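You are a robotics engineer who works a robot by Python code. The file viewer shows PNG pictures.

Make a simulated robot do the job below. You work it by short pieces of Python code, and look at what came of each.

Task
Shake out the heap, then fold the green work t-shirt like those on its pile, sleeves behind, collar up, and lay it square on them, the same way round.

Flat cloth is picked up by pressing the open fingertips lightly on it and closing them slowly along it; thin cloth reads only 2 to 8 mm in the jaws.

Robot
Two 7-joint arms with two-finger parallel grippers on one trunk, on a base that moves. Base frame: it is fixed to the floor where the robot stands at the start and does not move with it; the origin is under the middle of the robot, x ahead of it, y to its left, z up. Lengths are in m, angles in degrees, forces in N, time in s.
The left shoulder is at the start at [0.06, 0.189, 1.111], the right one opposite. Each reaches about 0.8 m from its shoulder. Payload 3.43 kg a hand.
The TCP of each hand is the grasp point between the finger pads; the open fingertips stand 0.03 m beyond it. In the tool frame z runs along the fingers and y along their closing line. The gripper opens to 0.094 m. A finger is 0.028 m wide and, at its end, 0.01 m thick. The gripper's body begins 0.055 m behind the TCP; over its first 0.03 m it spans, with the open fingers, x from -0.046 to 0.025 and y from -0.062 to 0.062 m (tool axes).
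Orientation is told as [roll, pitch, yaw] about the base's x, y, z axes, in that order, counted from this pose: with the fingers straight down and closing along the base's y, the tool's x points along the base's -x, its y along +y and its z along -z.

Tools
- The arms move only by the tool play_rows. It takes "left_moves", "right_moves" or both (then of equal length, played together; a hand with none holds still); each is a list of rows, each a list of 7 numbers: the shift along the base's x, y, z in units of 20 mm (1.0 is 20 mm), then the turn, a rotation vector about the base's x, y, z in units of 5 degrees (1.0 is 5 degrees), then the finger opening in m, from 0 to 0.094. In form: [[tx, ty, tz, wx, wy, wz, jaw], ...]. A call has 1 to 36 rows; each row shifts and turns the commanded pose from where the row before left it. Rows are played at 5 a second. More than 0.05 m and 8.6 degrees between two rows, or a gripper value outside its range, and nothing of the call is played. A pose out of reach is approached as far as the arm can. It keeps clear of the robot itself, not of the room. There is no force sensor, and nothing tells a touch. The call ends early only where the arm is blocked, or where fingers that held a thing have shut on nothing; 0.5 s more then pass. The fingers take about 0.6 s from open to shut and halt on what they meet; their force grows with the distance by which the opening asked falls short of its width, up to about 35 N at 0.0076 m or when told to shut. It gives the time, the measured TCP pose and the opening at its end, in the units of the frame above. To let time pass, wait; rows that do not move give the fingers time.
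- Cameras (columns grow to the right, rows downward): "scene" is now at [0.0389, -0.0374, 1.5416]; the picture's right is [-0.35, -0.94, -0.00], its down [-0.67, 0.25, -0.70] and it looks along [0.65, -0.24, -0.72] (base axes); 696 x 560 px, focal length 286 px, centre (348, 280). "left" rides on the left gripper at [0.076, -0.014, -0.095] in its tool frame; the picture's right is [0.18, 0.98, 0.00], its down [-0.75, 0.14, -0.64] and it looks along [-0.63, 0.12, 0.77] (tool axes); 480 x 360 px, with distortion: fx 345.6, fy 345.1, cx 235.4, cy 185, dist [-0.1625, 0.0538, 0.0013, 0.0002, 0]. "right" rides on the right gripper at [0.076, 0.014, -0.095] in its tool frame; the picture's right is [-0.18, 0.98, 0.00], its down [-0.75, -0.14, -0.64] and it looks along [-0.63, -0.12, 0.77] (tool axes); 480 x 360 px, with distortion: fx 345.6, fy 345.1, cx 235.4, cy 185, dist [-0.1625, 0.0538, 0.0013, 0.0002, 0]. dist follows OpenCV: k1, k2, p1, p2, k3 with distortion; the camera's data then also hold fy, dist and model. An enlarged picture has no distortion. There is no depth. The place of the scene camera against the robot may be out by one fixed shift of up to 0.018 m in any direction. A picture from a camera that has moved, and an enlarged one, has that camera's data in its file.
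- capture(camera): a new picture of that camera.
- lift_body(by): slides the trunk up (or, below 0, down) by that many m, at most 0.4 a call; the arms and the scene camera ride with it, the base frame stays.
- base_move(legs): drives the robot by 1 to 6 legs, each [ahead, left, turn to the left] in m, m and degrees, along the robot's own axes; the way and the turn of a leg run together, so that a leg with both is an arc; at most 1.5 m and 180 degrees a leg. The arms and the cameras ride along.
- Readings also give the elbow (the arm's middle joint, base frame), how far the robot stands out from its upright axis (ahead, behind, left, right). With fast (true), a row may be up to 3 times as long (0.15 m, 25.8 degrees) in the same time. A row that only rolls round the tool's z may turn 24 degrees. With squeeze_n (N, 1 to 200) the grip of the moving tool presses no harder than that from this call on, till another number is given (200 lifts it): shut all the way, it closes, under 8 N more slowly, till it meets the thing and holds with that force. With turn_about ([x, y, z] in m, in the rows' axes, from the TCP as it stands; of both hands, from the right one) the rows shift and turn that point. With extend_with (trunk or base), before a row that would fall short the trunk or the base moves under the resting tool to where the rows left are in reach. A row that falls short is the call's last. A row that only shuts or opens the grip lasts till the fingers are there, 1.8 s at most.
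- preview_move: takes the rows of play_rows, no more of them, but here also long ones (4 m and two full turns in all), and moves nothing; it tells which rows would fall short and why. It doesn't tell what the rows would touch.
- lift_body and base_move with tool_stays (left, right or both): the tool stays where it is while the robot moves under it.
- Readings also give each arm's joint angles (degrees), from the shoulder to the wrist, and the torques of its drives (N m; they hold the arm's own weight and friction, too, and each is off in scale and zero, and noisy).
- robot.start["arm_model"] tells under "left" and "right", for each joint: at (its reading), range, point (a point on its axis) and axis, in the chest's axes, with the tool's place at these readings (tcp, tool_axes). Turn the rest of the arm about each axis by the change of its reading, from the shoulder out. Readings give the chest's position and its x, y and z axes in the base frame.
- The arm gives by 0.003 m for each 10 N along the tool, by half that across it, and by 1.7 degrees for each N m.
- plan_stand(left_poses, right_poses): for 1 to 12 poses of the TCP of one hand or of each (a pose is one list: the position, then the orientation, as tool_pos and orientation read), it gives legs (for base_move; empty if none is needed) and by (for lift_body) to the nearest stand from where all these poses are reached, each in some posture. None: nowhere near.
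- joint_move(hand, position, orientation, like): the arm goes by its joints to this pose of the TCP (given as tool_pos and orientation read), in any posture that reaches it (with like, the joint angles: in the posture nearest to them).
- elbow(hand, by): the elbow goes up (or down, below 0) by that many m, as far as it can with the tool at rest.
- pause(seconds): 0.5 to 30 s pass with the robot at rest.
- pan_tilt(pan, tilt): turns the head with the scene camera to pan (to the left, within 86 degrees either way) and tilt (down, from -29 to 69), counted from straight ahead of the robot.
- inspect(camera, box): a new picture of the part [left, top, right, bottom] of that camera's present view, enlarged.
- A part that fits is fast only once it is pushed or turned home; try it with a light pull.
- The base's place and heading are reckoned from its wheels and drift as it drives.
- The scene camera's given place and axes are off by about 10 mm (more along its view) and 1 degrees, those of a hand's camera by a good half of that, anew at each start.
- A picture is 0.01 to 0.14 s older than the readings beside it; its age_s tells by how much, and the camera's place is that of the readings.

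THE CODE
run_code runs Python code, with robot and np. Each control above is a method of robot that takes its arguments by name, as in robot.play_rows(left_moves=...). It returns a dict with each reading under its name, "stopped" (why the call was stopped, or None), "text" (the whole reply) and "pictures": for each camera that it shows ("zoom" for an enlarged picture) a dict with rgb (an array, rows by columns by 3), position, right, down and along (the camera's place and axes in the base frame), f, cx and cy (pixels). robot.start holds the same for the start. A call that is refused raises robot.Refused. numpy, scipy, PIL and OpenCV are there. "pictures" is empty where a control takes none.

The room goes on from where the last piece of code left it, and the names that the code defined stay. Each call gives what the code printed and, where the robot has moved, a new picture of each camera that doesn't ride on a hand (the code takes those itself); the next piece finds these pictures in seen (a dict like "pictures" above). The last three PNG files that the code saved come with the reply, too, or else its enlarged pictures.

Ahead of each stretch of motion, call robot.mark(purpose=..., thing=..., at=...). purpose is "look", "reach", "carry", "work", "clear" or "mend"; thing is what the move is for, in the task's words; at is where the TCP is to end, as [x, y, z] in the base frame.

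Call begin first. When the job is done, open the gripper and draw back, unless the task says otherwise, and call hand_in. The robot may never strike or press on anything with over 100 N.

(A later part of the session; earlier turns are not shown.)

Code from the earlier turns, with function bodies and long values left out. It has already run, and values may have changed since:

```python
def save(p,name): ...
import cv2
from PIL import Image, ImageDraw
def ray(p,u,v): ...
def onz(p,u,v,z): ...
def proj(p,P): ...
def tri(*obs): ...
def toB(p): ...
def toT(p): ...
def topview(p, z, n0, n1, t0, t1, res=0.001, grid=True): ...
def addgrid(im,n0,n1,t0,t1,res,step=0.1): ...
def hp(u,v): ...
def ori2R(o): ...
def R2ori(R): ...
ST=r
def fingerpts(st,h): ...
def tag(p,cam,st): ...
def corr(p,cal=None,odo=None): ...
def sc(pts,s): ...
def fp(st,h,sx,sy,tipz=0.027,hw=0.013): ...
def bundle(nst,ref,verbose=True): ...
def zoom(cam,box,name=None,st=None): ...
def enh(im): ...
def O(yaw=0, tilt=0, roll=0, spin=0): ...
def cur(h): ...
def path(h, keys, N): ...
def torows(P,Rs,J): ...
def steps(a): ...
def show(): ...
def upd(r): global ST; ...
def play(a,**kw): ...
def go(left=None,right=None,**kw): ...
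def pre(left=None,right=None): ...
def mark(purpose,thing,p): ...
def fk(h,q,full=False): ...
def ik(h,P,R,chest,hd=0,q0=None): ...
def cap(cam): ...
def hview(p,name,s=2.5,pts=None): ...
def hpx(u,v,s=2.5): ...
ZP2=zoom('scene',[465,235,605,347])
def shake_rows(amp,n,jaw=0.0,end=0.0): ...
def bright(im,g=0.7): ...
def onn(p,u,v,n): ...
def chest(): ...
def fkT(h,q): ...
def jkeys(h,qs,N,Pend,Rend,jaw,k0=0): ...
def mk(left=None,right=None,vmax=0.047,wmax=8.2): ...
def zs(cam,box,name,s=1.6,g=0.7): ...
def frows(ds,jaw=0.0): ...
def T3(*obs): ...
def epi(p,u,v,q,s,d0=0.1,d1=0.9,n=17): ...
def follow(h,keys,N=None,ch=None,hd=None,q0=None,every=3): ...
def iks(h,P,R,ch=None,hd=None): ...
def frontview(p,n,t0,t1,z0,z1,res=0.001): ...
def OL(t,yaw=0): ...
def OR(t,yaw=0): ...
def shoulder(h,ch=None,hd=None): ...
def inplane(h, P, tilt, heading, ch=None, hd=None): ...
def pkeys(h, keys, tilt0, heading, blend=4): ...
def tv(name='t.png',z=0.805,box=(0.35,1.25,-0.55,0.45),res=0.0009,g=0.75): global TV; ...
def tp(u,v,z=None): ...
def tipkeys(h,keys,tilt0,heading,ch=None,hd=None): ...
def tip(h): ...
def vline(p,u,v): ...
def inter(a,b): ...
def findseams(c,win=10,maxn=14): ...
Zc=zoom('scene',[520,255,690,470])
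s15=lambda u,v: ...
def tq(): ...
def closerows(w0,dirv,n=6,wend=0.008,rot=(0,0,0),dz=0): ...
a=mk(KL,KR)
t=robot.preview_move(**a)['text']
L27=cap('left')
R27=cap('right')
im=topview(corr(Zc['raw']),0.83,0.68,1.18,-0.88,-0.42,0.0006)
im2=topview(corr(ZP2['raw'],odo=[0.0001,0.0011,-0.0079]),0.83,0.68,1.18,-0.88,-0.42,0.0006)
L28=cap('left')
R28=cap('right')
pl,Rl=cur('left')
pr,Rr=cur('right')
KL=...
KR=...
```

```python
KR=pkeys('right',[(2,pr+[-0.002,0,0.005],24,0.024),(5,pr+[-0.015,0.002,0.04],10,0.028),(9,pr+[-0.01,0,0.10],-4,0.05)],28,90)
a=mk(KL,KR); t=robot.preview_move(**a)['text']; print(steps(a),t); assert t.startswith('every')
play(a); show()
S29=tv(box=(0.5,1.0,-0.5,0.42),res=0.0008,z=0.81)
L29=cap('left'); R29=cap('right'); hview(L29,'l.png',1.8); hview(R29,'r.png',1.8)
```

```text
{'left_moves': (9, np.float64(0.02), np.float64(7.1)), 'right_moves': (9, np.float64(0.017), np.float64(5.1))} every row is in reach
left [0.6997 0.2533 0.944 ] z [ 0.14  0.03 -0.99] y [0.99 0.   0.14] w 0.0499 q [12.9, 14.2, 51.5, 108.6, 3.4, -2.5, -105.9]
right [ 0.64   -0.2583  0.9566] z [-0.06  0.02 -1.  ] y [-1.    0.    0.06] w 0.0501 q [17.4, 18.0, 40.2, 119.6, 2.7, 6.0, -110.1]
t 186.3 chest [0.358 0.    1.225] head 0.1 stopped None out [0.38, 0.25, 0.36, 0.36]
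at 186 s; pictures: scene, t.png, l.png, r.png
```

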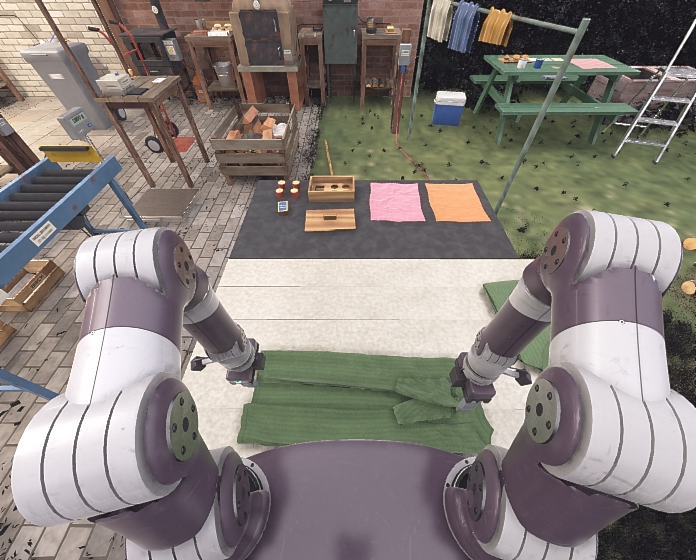

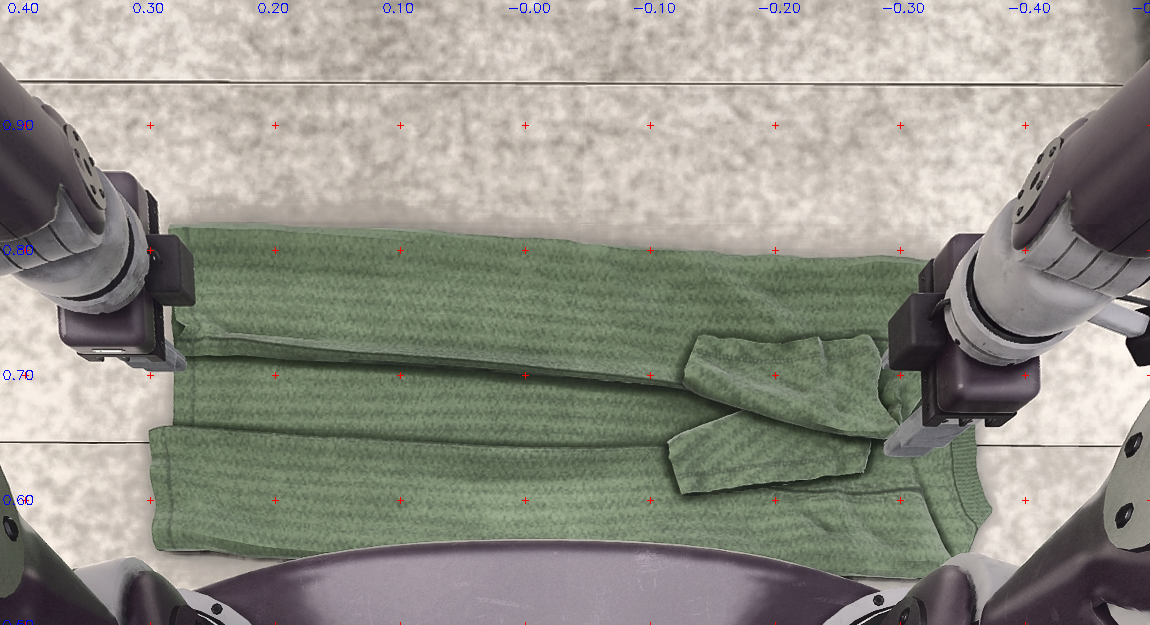

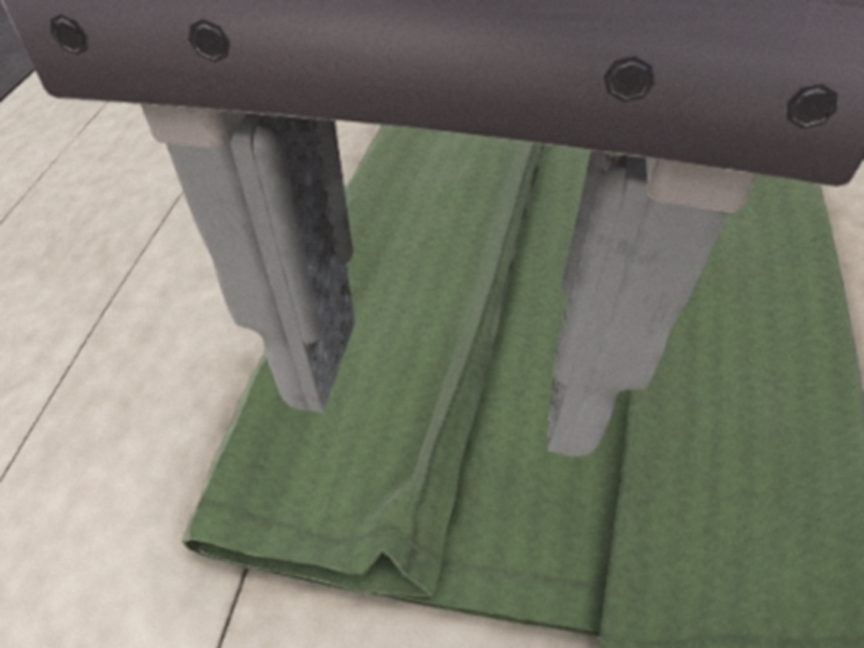

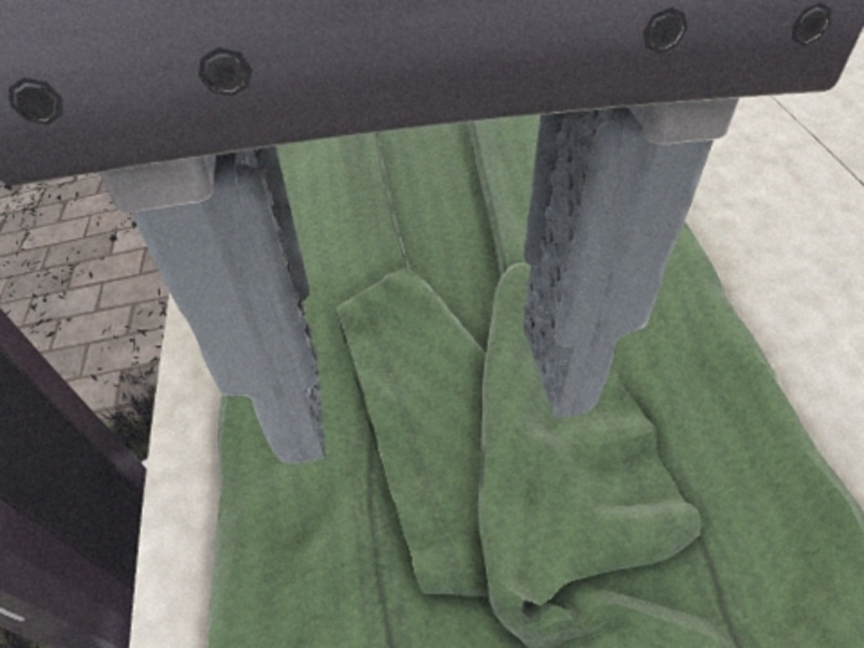

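```python
mark('reach','hem corners of the folded strip',(0.59,0.27,0.92))
upd(robot.base_move(legs=[[-0.08,0.04,0]])); STN=6; show()
V0=O(0,0,0,0)
KL=[(3,(0.66,0.29,0.945),O(0,0,0,-72),0.055),(14,(0.785,0.272,0.92),V0,0.064)]
KR=[(3,(0.585,-0.14,0.96),O(0,0,0,72),0.055),(14,(0.59,0.275,0.92),V0,0.064)]
follow('left',KL,every=4);follow('right',KR,every=4); pre(KL,KR)
KL2=KL+[(17,(0.785,0.272,0.836),V0,0),(27,(0.775,0.0,1.09),V0,0),(32,(0.77,-0.12,0.99),V0,0)]
KR2=KR+[(17,(0.59,0.275,0.836),V0,0),(27,(0.58,0.0,1.09),V0,0),(32,(0.575,-0.12,0.99),V0,0)]
pre(KL2,KR2)
```

```text
left [0.6188 0.2935 0.9445] z [ 0.14  0.03 -0.99] y [0.99 0.   0.14] w 0.0499 q [13.0, 14.1, 51.6, 108.6, 3.3, -2.6, -105.8]
right [ 0.5573 -0.2182  0.9576] z [-0.06  0.02 -1.  ] y [-1.    0.    0.06] w 0.0501 q [17.5, 17.8, 40.3, 119.7, 2.7, 5.9, -110.2]
t 187.9 chest [0.276 0.041 1.225] head -0.2 stopped None out [0.38, 0.26, 0.36, 0.36]
   left 4 [ 10  23  47  92   0  19 -75] 0.0 0.0
   left 8 [  8  31  42  82   0  25 -47] 0.0 0.0
   left 12 [  6  40  38  72   0  31 -19] 0.0 0.0
   left 14 [ 5 45 35 67  0 33 -5] 0.0 0.0
   right 4 [ -9  27  27 127  22   0 -79] 0.0 0.0
   right 8 [-34  44   3 128   1   5  -6] 0.0 0.0
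   right 12 [-53  58  -4 104   0  22  39] 0.0 0.0
   right 14 [-59  71 -10  83   0  36  59] 0.0 0.0
{'left_moves': (14, np.float64(0.014), np.float64(6.6)), 'right_moves': (14, np.float64(0.046), np.float64(6.5))}
left hand would fall short: row 3, 4, 5, 6, 7, 8, 9, 10, 11, 12, 14 (row 3: joint 7 at its end (1 is at the shoulder); short by 0.015 m and 7.0 degrees; another posture of the arm reaches the last pose; with extend_with the robot looks for a place from which the rows are in reach)
right hand would fall short: row 14 (row 14: the arm would meet the other arm; short by 0.029 m and 4.0 degrees; no clear posture reaches the last pose from here; it does with the base 0.1 m ahead and 0.0 to the left; it does with the tool turned by [28.0, 11.0, 0.0] degrees about the base axes; with extend_with the robot looks for a place from which the rows are in reach)
{'left_moves': (33, np.float64(0.046), np.float64(6.5)), 'right_moves': (33, np.float64(0.046), np.float64(6.4))}
left hand would fall short: row 3, 4, 5, 6, 7, 8, 9, 10, 11, 12, 23, 24, 25, 26, 27, 28 (row 3: the arm can't take that pose from this posture; short by 0.013 m and 6.0 degrees; the last pose is in reach with the trunk moved by 0.05 m; with extend_with the robot looks for a place from which the rows are in reach)
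right hand would fall short: row 13, 14 (row 13: the arm would meet the other arm; short by 0.02 m and 5.0 degrees; another posture of the arm reaches the last pose; with extend_with the robot looks for a place from which the rows are in reach)
at 188 s; pictures: scene
```

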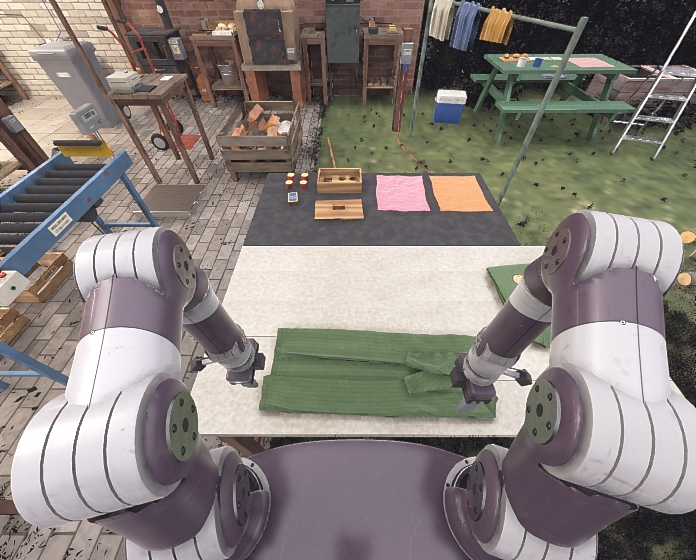

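```python
def hemkeys(off):
    o=np.array(off); pl,_=cur('left'); pr,_=cur('right')
    KL=pkeys('left',[(3,pl+[0.05,-0.01,0.0],0,0.055)],8,-90,blend=2)+[(14,np.array((0.785,0.272,0.92))+o,V0,0.064)]
    KR=[(2,pr+[0.04,0.03,0],O(0,0,0,88),0.052),(7,np.array((0.62,0.06,0.96))+o,O(0,0,0,52),0.058),(14,np.array((0.59,0.275,0.92))+o,V0,0.064)]
    return KL,KR
o=np.array([0.005,-0.09,0]); KL,KR=hemkeys(o); pre(KL,KR)
KL2=KL+[(17,o+(0.785,0.272,0.836),V0,0),(27,o+(0.775,0.05,1.05),V0,0),(30,o+(0.775,0.0,1.06),V0,0)]
KR2=KR+[(17,o+(0.59,0.275,0.836),V0,0),(27,o+(0.58,0.05,1.05),V0,0),(30,o+(0.58,0.0,1.06),V0,0)]
pre(KL2,KR2)
```

```text
{'left_moves': (14, np.float64(0.017), np.float64(8.2)), 'right_moves': (14, np.float64(0.036), np.float64(7.4))}
every row is in reach
{'left_moves': (30, np.float64(0.042), np.float64(8.2)), 'right_moves': (30, np.float64(0.043), np.float64(7.4))}
left hand would fall short: row 28, 29, 30 (row 28: joint 6 at its end (1 is at the shoulder); short by 0.01 m and 0.0 degrees; the last pose is in reach with the trunk moved by 0.1 m; with extend_with the robot looks for a place from which the rows are in reach)
at 188 s; pictures: scene
```

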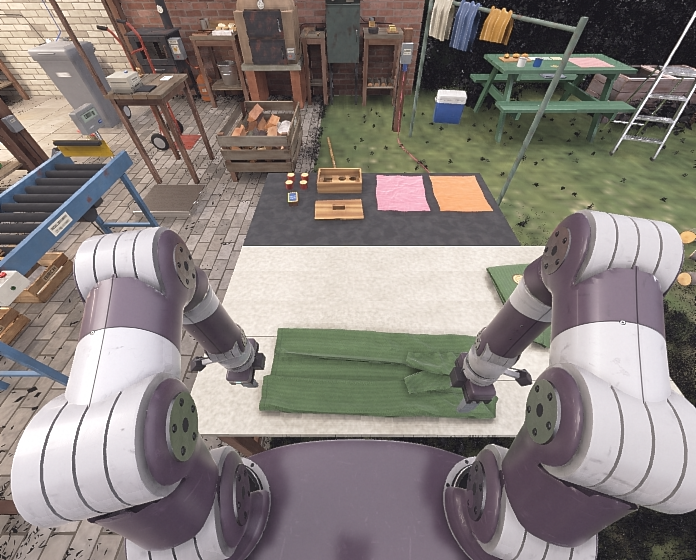

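```python
upd(robot.base_move(legs=[[-0.005,0.09,0]])); STN=7; show()
KL,KR=hemkeys([0,0,0])
a=mk(KL,KR); t=robot.preview_move(**a)['text']; print(steps(a),t); assert t.startswith('every')
play(a); show()
L30=cap('left'); R30=cap('right'); hview(L30,'l.png',2); hview(R30,'r.png',2)
S30=tv(box=(0.45,0.95,-0.5,0.42),res=0.0008,z=0.81)
```

```text
left [0.616  0.3837 0.9441] z [ 0.14  0.03 -0.99] y [ 0.99 -0.    0.14] w 0.0499 q [12.9, 14.2, 51.5, 108.5, 3.4, -2.5, -105.9]
right [ 0.5543 -0.1279  0.9566] z [-0.06  0.02 -1.  ] y [-1.    0.01  0.06] w 0.0501 q [17.4, 17.9, 40.2, 119.7, 2.5, 6.0, -109.9]
t 189.6 chest [0.273 0.132 1.225] head -0.3 stopped None out [0.38, 0.26, 0.36, 0.36]
{'left_moves': (14, np.float64(0.017), np.float64(8.2)), 'right_moves': (14, np.float64(0.036), np.float64(7.4))} every row is in reach
left [0.7849 0.2717 0.9203] z [-0.  0. -1.] y [-0.  1.  0.] w 0.0651 q [-6.0, 46.1, 30.6, 70.3, -0.5, 33.1, 6.9]
right [0.5903 0.2753 0.92  ] z [-0. -0. -1.] y [-0.  1. -0.] w 0.0642 q [-52.6, 45.3, 24.7, 84.6, -0.2, 25.6, 52.3]
t 192.9 chest [0.274 0.132 1.221] head -0.3 stopped None out [0.56, 0.26, 0.26, 0.28]
at 193 s; pictures: scene, l.png, r.png, t.png
```

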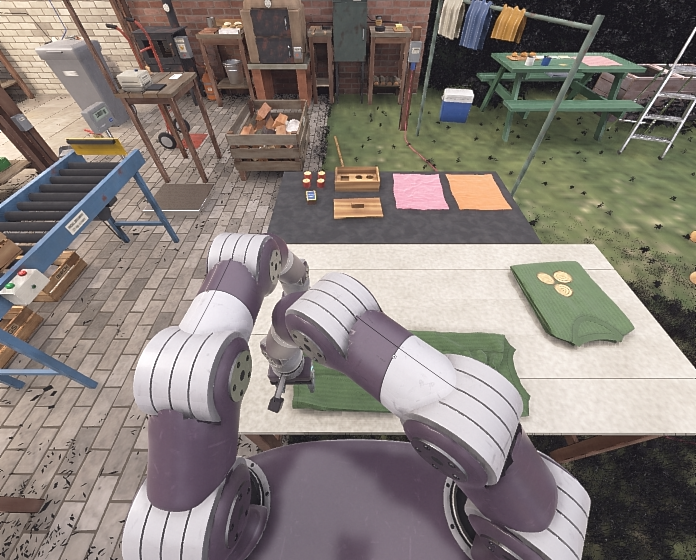

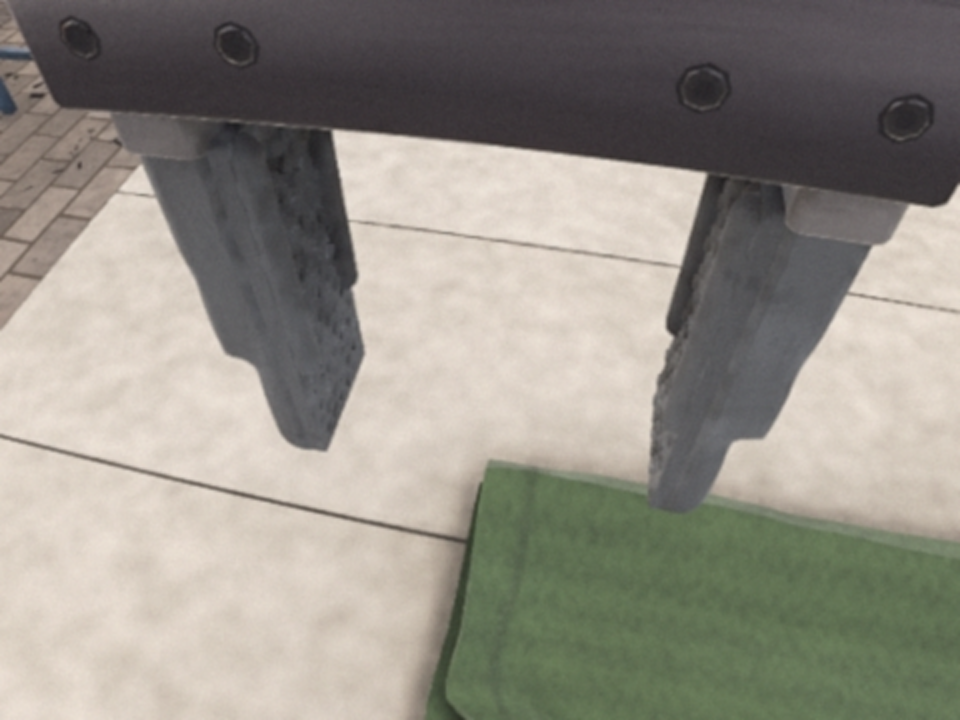

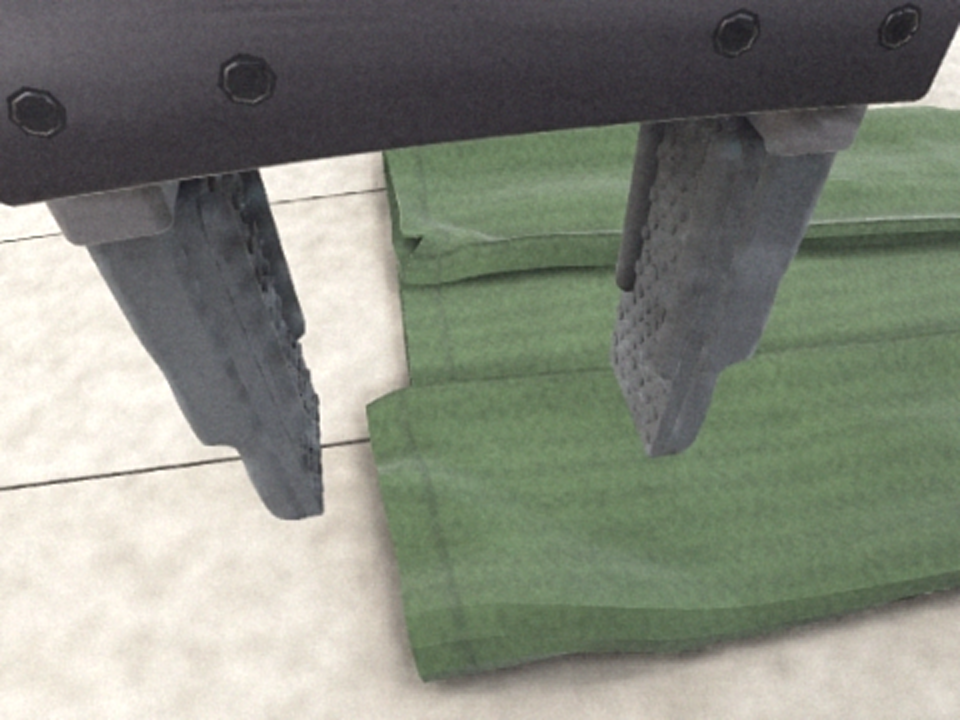

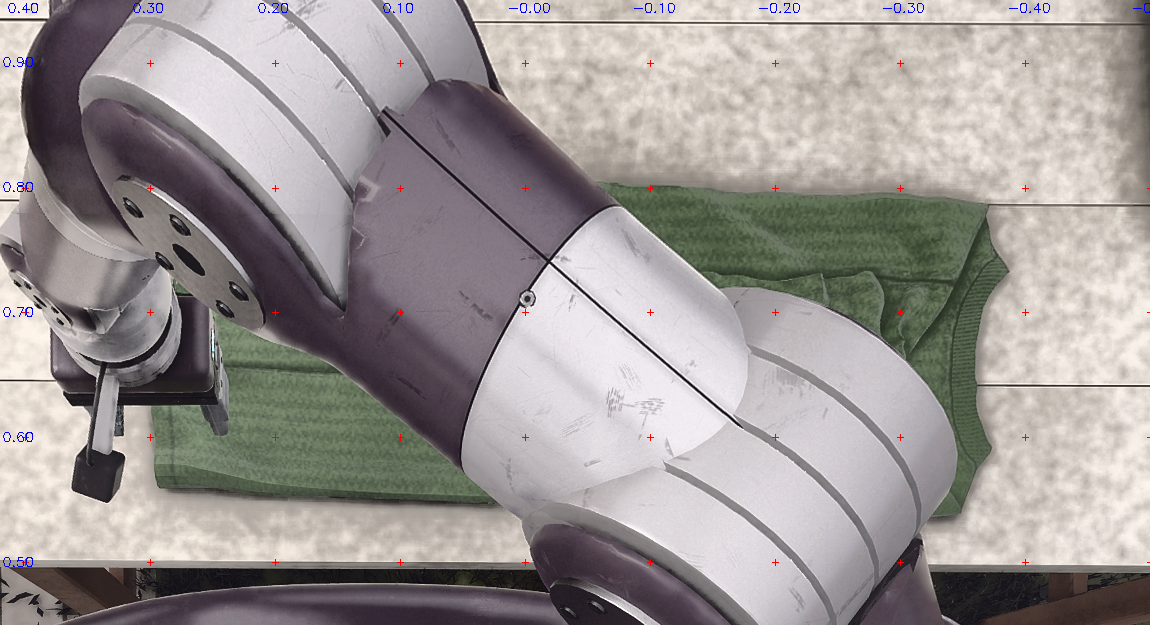

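```python
def hz(p,u,v,z,s=2): return np.round(toT(onz(p,*hpx(u,v,s),z)),4)
print('L',hz(L30,490,461,0.812),hz(L30,467,541,0.804),hz(L30,450,690,0.812),hz(L30,428,715,0.804))
print('R',hz(R30,425,682,0.807),hz(R30,367,407,0.81),hz(R30,410,385,0.806),hz(R30,385,190,0.804),hz(R30,395,560,0.812))
ZP7=zoom('scene',[500,250,645,360]); Image.fromarray(bright(topview(ZP7,0.83,0.68,1.18,-0.88,-0.42,0.0005))).save('pile.png')
Image.fromarray(cv2.resize(bright(ZP7['rgb']),None,fx=1.6,fy=1.6,interpolation=cv2.INTER_CUBIC)).save('z.png')
```

```text
L [0.821  0.2797 0.812 ] [0.7948 0.282  0.804 ] [0.7464 0.2761 0.812 ] [0.7399 0.2813 0.804 ]
R [0.5629 0.297  0.807 ] [0.6596 0.3052 0.81  ] [0.6696 0.2889 0.806 ] [0.7929 0.2883 0.804 ] [0.5993 0.301  0.812 ]
at 193 s; pictures: pile.png, z.png
```

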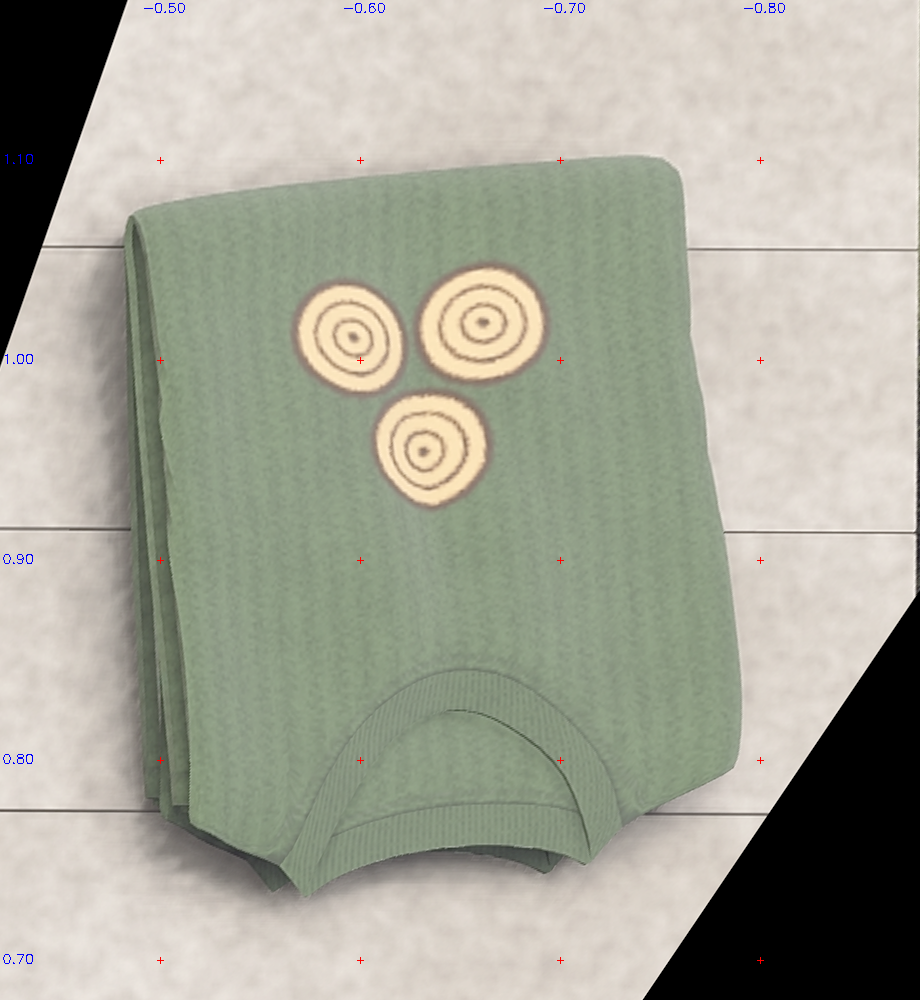

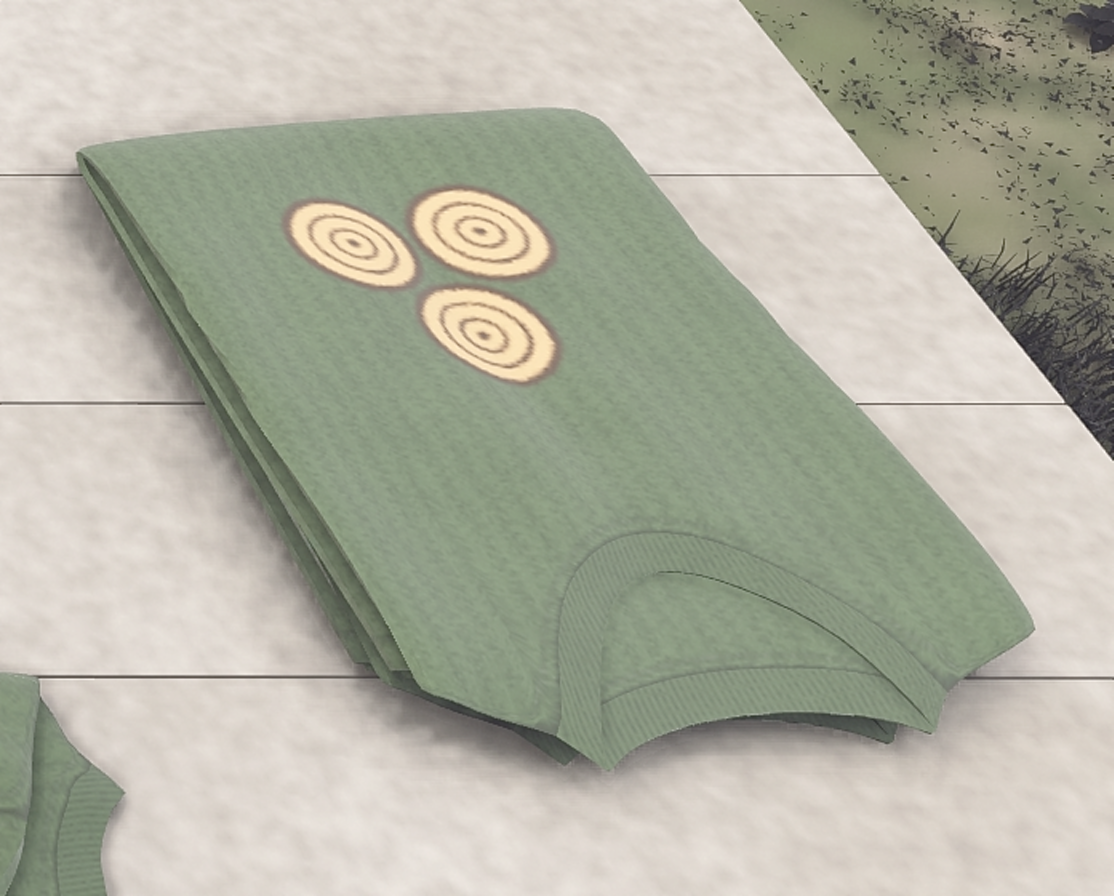

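```python
Vr=O(0,0,-5,0)
mark('reach','hem corners of the folded strip',(0.592,0.29,0.833))
go([(4,(0.792,0.273,0.856),Vr,0.052),(7,(0.792,0.273,0.833),Vr,0.052)],[(4,(0.592,0.290,0.856),Vr,0.056),(7,(0.592,0.290,0.833),Vr,0.056)]); tq()
L31=cap('left'); R31=cap('right')
mark('work','pinch the hem corners',(0.592,0.266,0.833))
play({'left_moves':closerows(0.052,(0,-1,0)),'right_moves':closerows(0.056,(0,-1,0))}); tq(); print(ST['left_width'],ST['right_width'])
L32=cap('left'); R32=cap('right')
def pair(a,b,name,s=1.5,g=0.8): Image.fromarray(cv2.resize(bright(np.hstack([a['rgb'][::-1,::-1],b['rgb'][::-1,::-1]]),g),None,fx=s,fy=s,interpolation=cv2.INTER_CUBIC)).save(name)
pair(L31,R31,'a.png'); pair(L32,R32,'b.png',1.8)
```

```text
[0.7921 0.2738 0.8358] [-13.42, -5.88, -2.72] | [0.5917 0.2904 0.8348] [-18.33, -10.37, -2.28]
    [0.7922 0.2525 0.8361] [-12.13, -5.35, -2.45] | [0.5918 0.2682 0.8351] [-17.26, -8.38, -1.1]
0.0069 0.0074
at 196 s; pictures: scene, a.png, b.png
```

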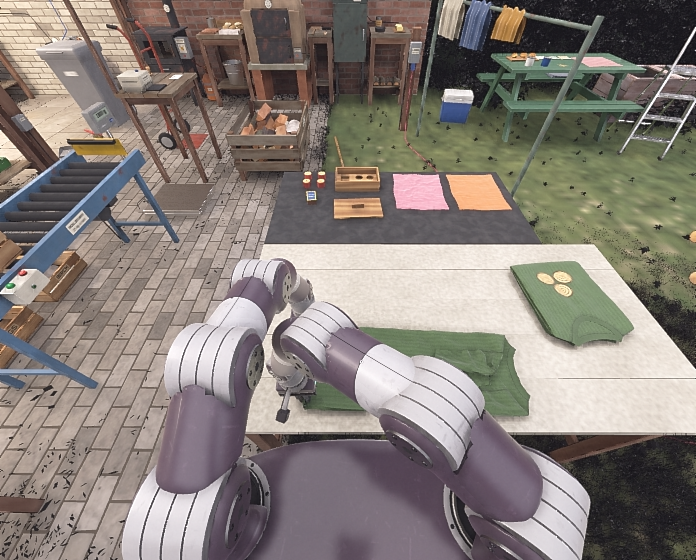

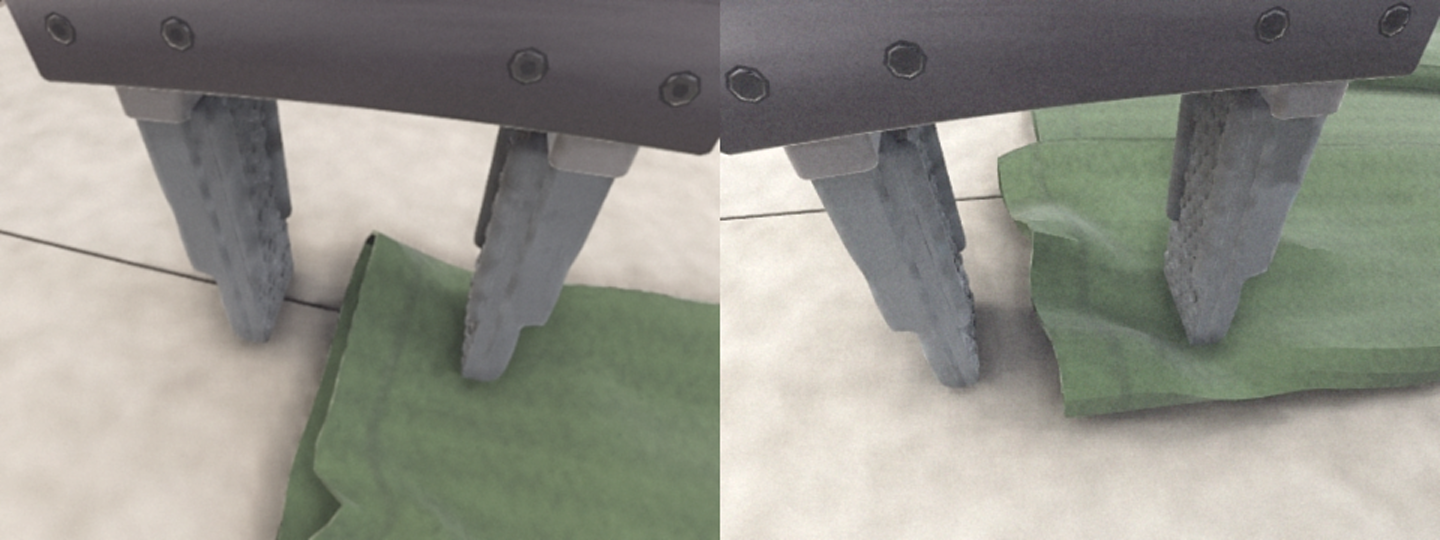

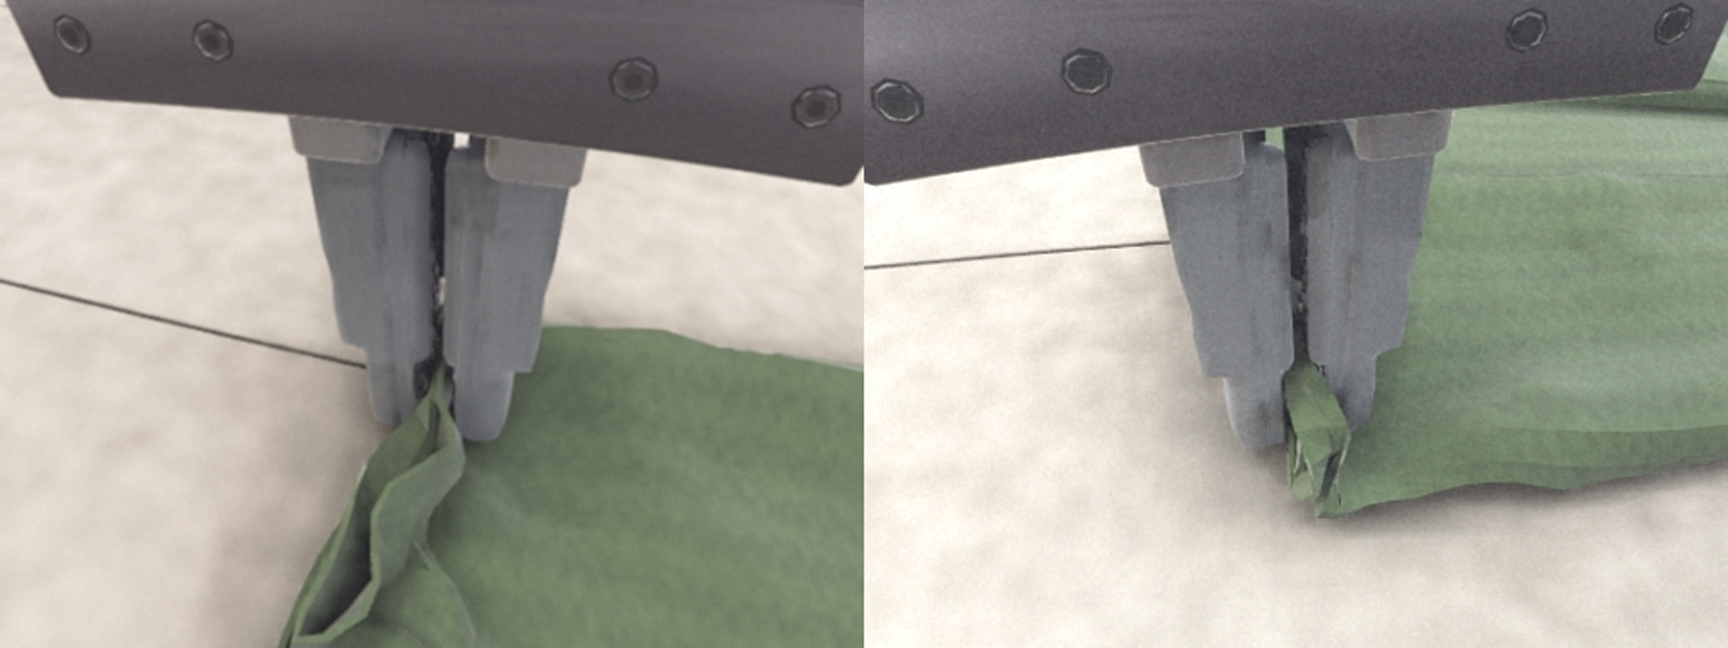

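```python
pl,_=cur('left'); pr,_=cur('right')
V1=O(0,4,0,0)
KL=[(3,pl+[-0.001,-0.03,0.04],O(0,0,-3,0),0),(13,pl+[-0.014,-0.245,0.215],V1,0)]
KR=[(3,pr+[-0.001,-0.03,0.04],O(0,0,-3,0),0),(13,pr+[-0.014,-0.245,0.215],V0,0)]
pre(KL,KR)
o=np.array([-0.02,0.28,0]); Vf=O(-3,0,12,0)
KL2=KL+[(22,KL[-1][1]+o,V1,0),(26,o+(0.772,-0.105,1.05),V1,0),(35,o+(0.763,-0.33,0.85),Vf,0)]
KR2=KR+[(22,KR[-1][1]+o,V0,0),(26,o+(0.572,-0.085,1.05),V0,0),(35,o+(0.563,-0.308,0.85),Vf,0)]
a=mk(KL2,KR2,vmax=0.2); print(steps(a),robot.preview_move(**a)['text'])
```

```text
{'left_moves': (13, np.float64(0.036), np.float64(0.7)), 'right_moves': (13, np.float64(0.036), np.float64(0.6))}
every row is in reach
{'left_moves': (35, np.float64(0.047), np.float64(1.4)), 'right_moves': (35, np.float64(0.047), np.float64(1.4))} left hand would fall short: row 34, 35 (row 34: joint 6 at its end (1 is at the shoulder); short by 0.03 m and 1.0 degrees; no clear posture reaches the last pose from here; it does with the base 0.141 m ahead and -0.141 to the left and the trunk moved by -0.15; with extend_with the robot looks for a place from which the rows are in reach)
at 196 s; pictures: scene
```

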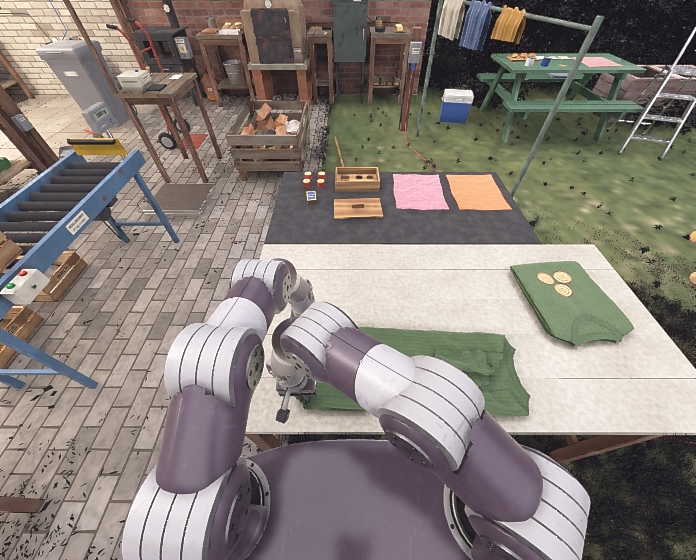

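```python
KL=[(3,pl+[-0.001,-0.03,0.04],O(0,0,-3,0),0),(14,pl+[-0.015,-0.265,0.215],O(0,7,0,0),0)]
KR=[(3,pr+[-0.001,-0.03,0.04],O(0,0,-3,0),0),(14,pr+[-0.015,-0.265,0.215],V0,0)]
pre(KL,KR)
for o in(np.array([-0.02,0.33,0]),np.array([-0.02,0.36,0])):
    Vf=O(-3,0,7,0)
    KL2=KL+[(22,KL[-1][1]+o,V1,0),(25,o+(0.772,-0.105,1.05),V1,0),(34,o+(0.763,-0.33,0.84),Vf,0),(36,o+(0.763,-0.365,0.835),Vf,0)]
    KR2=KR+[(22,KR[-1][1]+o,V0,0),(25,o+(0.572,-0.085,1.05),V0,0),(34,o+(0.563,-0.308,0.84),Vf,0),(36,o+(0.563,-0.345,0.835),Vf,0)]
    a=mk(KL2,KR2,vmax=0.2); print(steps(a),robot.preview_move(**a)['text'])
```

```text
{'left_moves': (14, np.float64(0.034), np.float64(0.7)), 'right_moves': (14, np.float64(0.034), np.float64(0.6))}
every row is in reach
{'left_moves': (36, np.float64(0.061), np.float64(0.9)), 'right_moves': (36, np.float64(0.061), np.float64(0.8))} left hand would fall short: row 36 (row 36: joint 6 at its end (1 is at the shoulder); short by 0.012 m and 0.0 degrees; no clear posture reaches the last pose from here; it does with the base 0.0 m ahead and -0.2 to the left and the trunk moved by -0.15; with extend_with the robot looks for a place from which the rows are in reach)
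{'left_moves': (36, np.float64(0.066), np.float64(0.9)), 'right_moves': (36, np.float64(0.066), np.float64(0.8))} every row is in reach
at 196 s; pictures: scene
```

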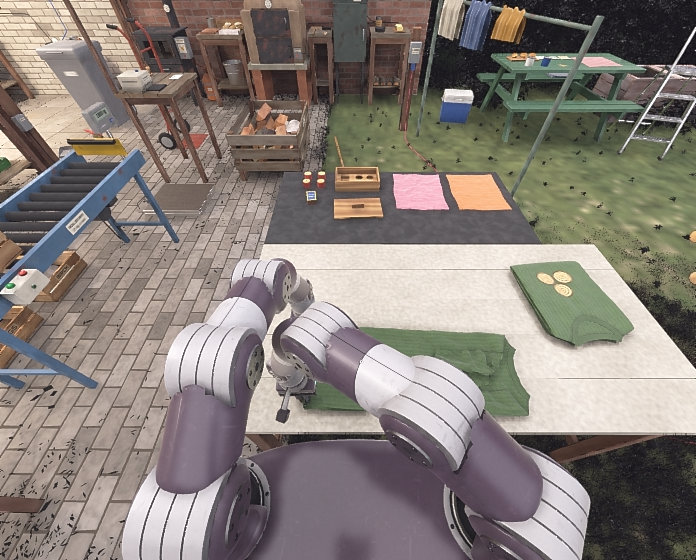

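```python
mark('work','fold the t-shirt in half, hem to shoulders',(0.563,-0.308,0.85))
go(KL,KR); show()
S33=cap('scene'); hview(S33,'s.png',1.5)
upd(robot.base_move(legs=[[0.022,-0.36,0]],tool_stays='both')); STN=8; show(); print(ST['text'][:300])
L33=cap('left'); R33=cap('right'); pair(L33,R33,'a.png',1.6)
```

```text
left [ 0.7765 -0.0162  1.0476] z [ 0.11 -0.   -0.99] y [-0.  1. -0.] w 0.0039 q [-38.3, 53.4, 11.3, 56.2, -5.0, 53.9, 41.4]
right [ 5.7630e-01 -9.0000e-04  1.0482e+00] z [-0. -0. -1.] y [-0.  1. -0.] w 0.0067 q [-13.9, 4.9, 29.8, 126.8, -0.7, 18.5, 14.3]
t 200.4 chest [0.273 0.13  1.23 ] head -0.3 stopped None out [0.55, 0.26, 0.28, 0.27]
left [ 0.7782 -0.0072  1.048 ] z [ 0.12 -0.   -0.99] y [ 0.  1. -0.] w 0.0039 q [4.0, 23.4, 27.9, 91.9, 0.9, 30.0, -4.4]
right [0.5793 0.0082 1.0479] z [-0. -0. -1.] y [ 0.01  1.   -0.  ] w 0.0067 q [-62.0, 40.9, 14.1, 78.1, 0.2, 47.0, 61.6]
t 208.5 chest [ 0.295 -0.219  1.23 ] head -0.5 stopped None out [0.52, 0.26, 0.28, 0.28]
time_s: 208.5
left_tool_pos: [0.7108, -0.3169, 1.048]
left_orientation: [-0.1, -6.8, -23.7]
left_width: 0.0039
left_joint angles: [4.0, 23.4, 27.9, 91.9, 0.9, 30.0, -4.4]
left_joint torques: [-0.3, -14.14, -8.3, -4.13, 0.03, -0.28, 0.03]
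left_elbow: [0.508, -0.243, 1.4489]
right_tool_pos: [0.5345, -
at 209 s; pictures: scene, s.png, a.png
```

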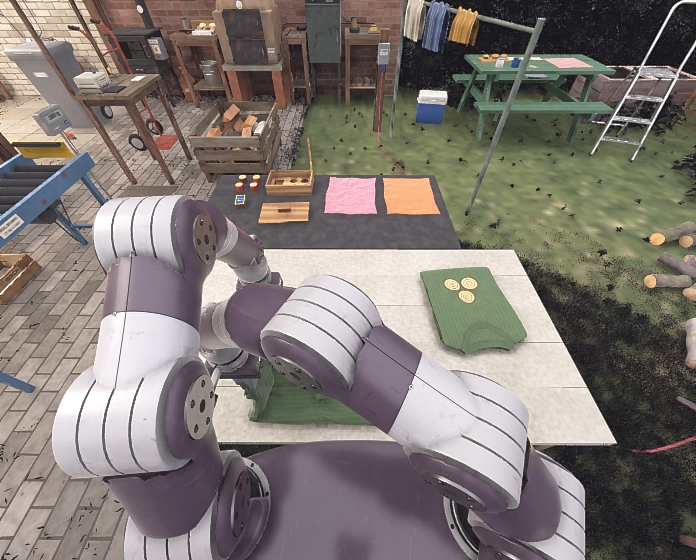

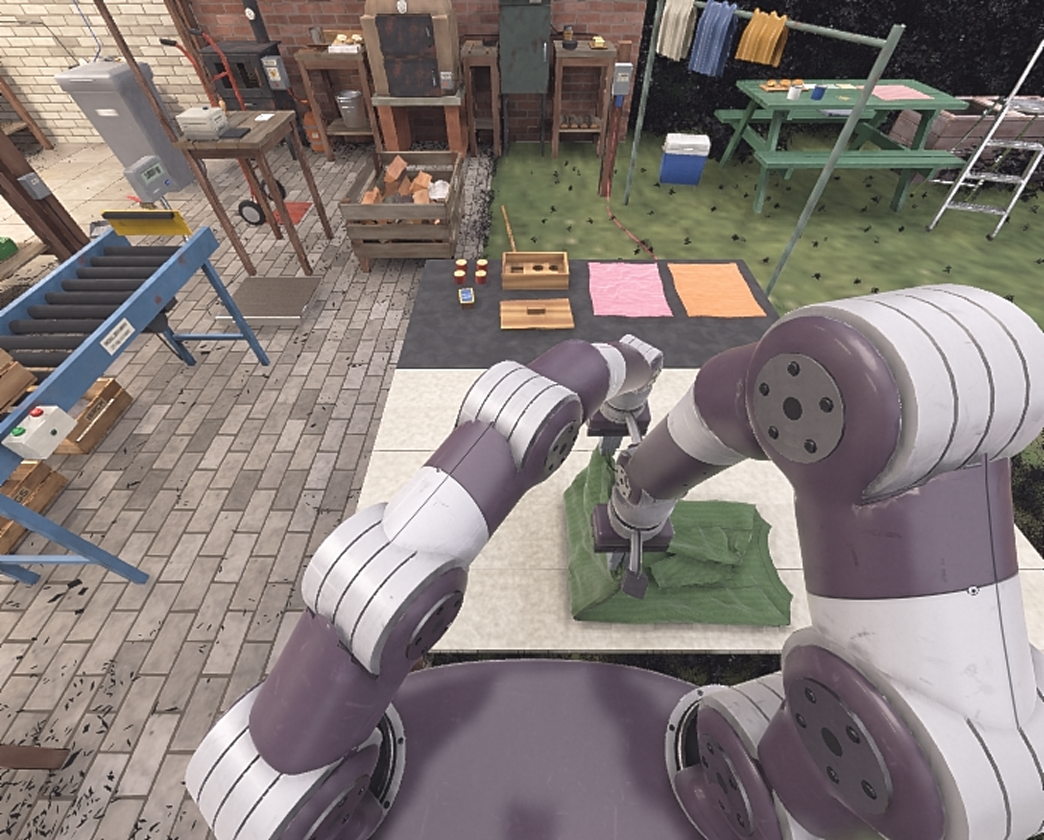

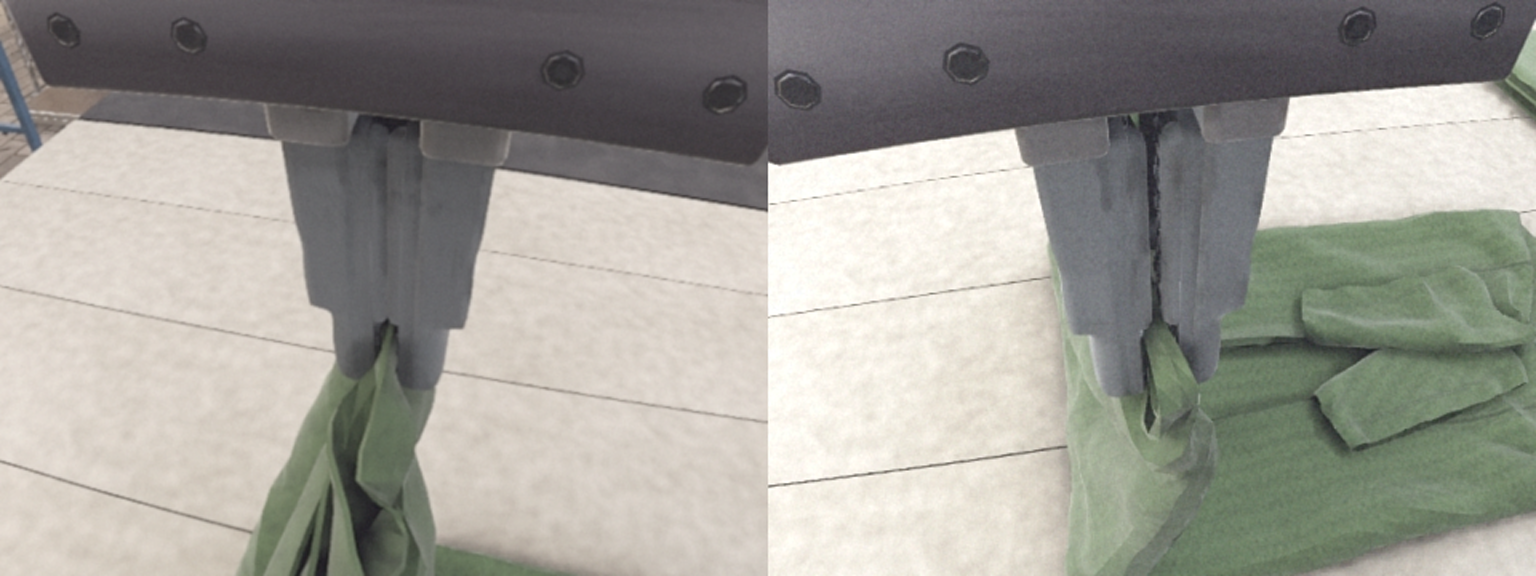

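```python
ZP8=zoom('scene',[405,255,540,365])
def logo_centres(z,zz=0.83):
    im=topview(z,zz,0.85,1.12,-0.8,-0.45,0.0005,False).astype(int); m=((im[...,0]>im[...,1]+8)&(im[...,0]>im[...,2]+40)).astype(np.uint8)
    m=cv2.morphologyEx(m,cv2.MORPH_CLOSE,np.ones((7,7))); n,lab,st,c=cv2.connectedComponentsWithStats(m)
    out=[(1.12-c[i][1]*0.0005,-0.45-c[i][0]*0.0005,st[i][4]) for i in range(1,n) if st[i][4]>1500]; return np.round(sorted(out),4)
print(logo_centres(ZP7)); print(logo_centres(ZP8))
Image.fromarray(bright(topview(ZP8,0.83,0.68,1.18,-0.88,-0.42,0.0005))).save('pile.png')
Vf=O(-3,0,7,0)
KL=[(4,(0.773,-0.105,1.048),O(0,5,0,0),0),(13,(0.764,-0.305,0.868),Vf,0)]
KR=[(4,(0.573,-0.085,1.048),V0,0),(13,(0.564,-0.283,0.868),Vf,0)]
a=mk(KL,KR); t=robot.preview_move(**a)['text']; print(steps(a),t); assert t.startswith('every')
play(a); show()
L34=cap('left'); R34=cap('right'); pair(L34,R34,'a.png',1.9)
S34=tv(box=(0.5,0.9,-0.5,0.1),res=0.0006,z=0.812)
```

```text
[[ 9.5680e-01 -6.3550e-01  9.8070e+03]
 [ 1.0110e+00 -5.9530e-01  9.0670e+03]
 [ 1.0178e+00 -6.6070e-01  1.1418e+04]]
[[ 9.5500e-01 -6.3760e-01  9.7660e+03]
 [ 1.0094e+00 -5.9860e-01  9.4960e+03]
 [ 1.0160e+00 -6.6370e-01  1.0933e+04]]
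{'left_moves': (13, np.float64(0.039), np.float64(1.0)), 'right_moves': (13, np.float64(0.039), np.float64(0.8))} every row is in reach
left [ 0.7641 -0.3073  0.8678] z [ 0.01  0.13 -0.99] y [0.05 0.99 0.13] w 0.0039 q [-35.9, 72.1, 10.4, 60.0, -9.1, 41.7, 40.4]
right [ 0.5636 -0.2846  0.8686] z [ 0.01  0.12 -0.99] y [0.05 0.99 0.12] w 0.0069 q [-26.5, 1.9, 95.3, 74.2, 48.1, 7.9, -18.6]
t 212.5 chest [ 0.295 -0.222  1.23 ] head -0.5 stopped None out [0.53, 0.26, 0.28, 0.28]
at 215 s; pictures: scene, pile.png, a.png, t.png
```

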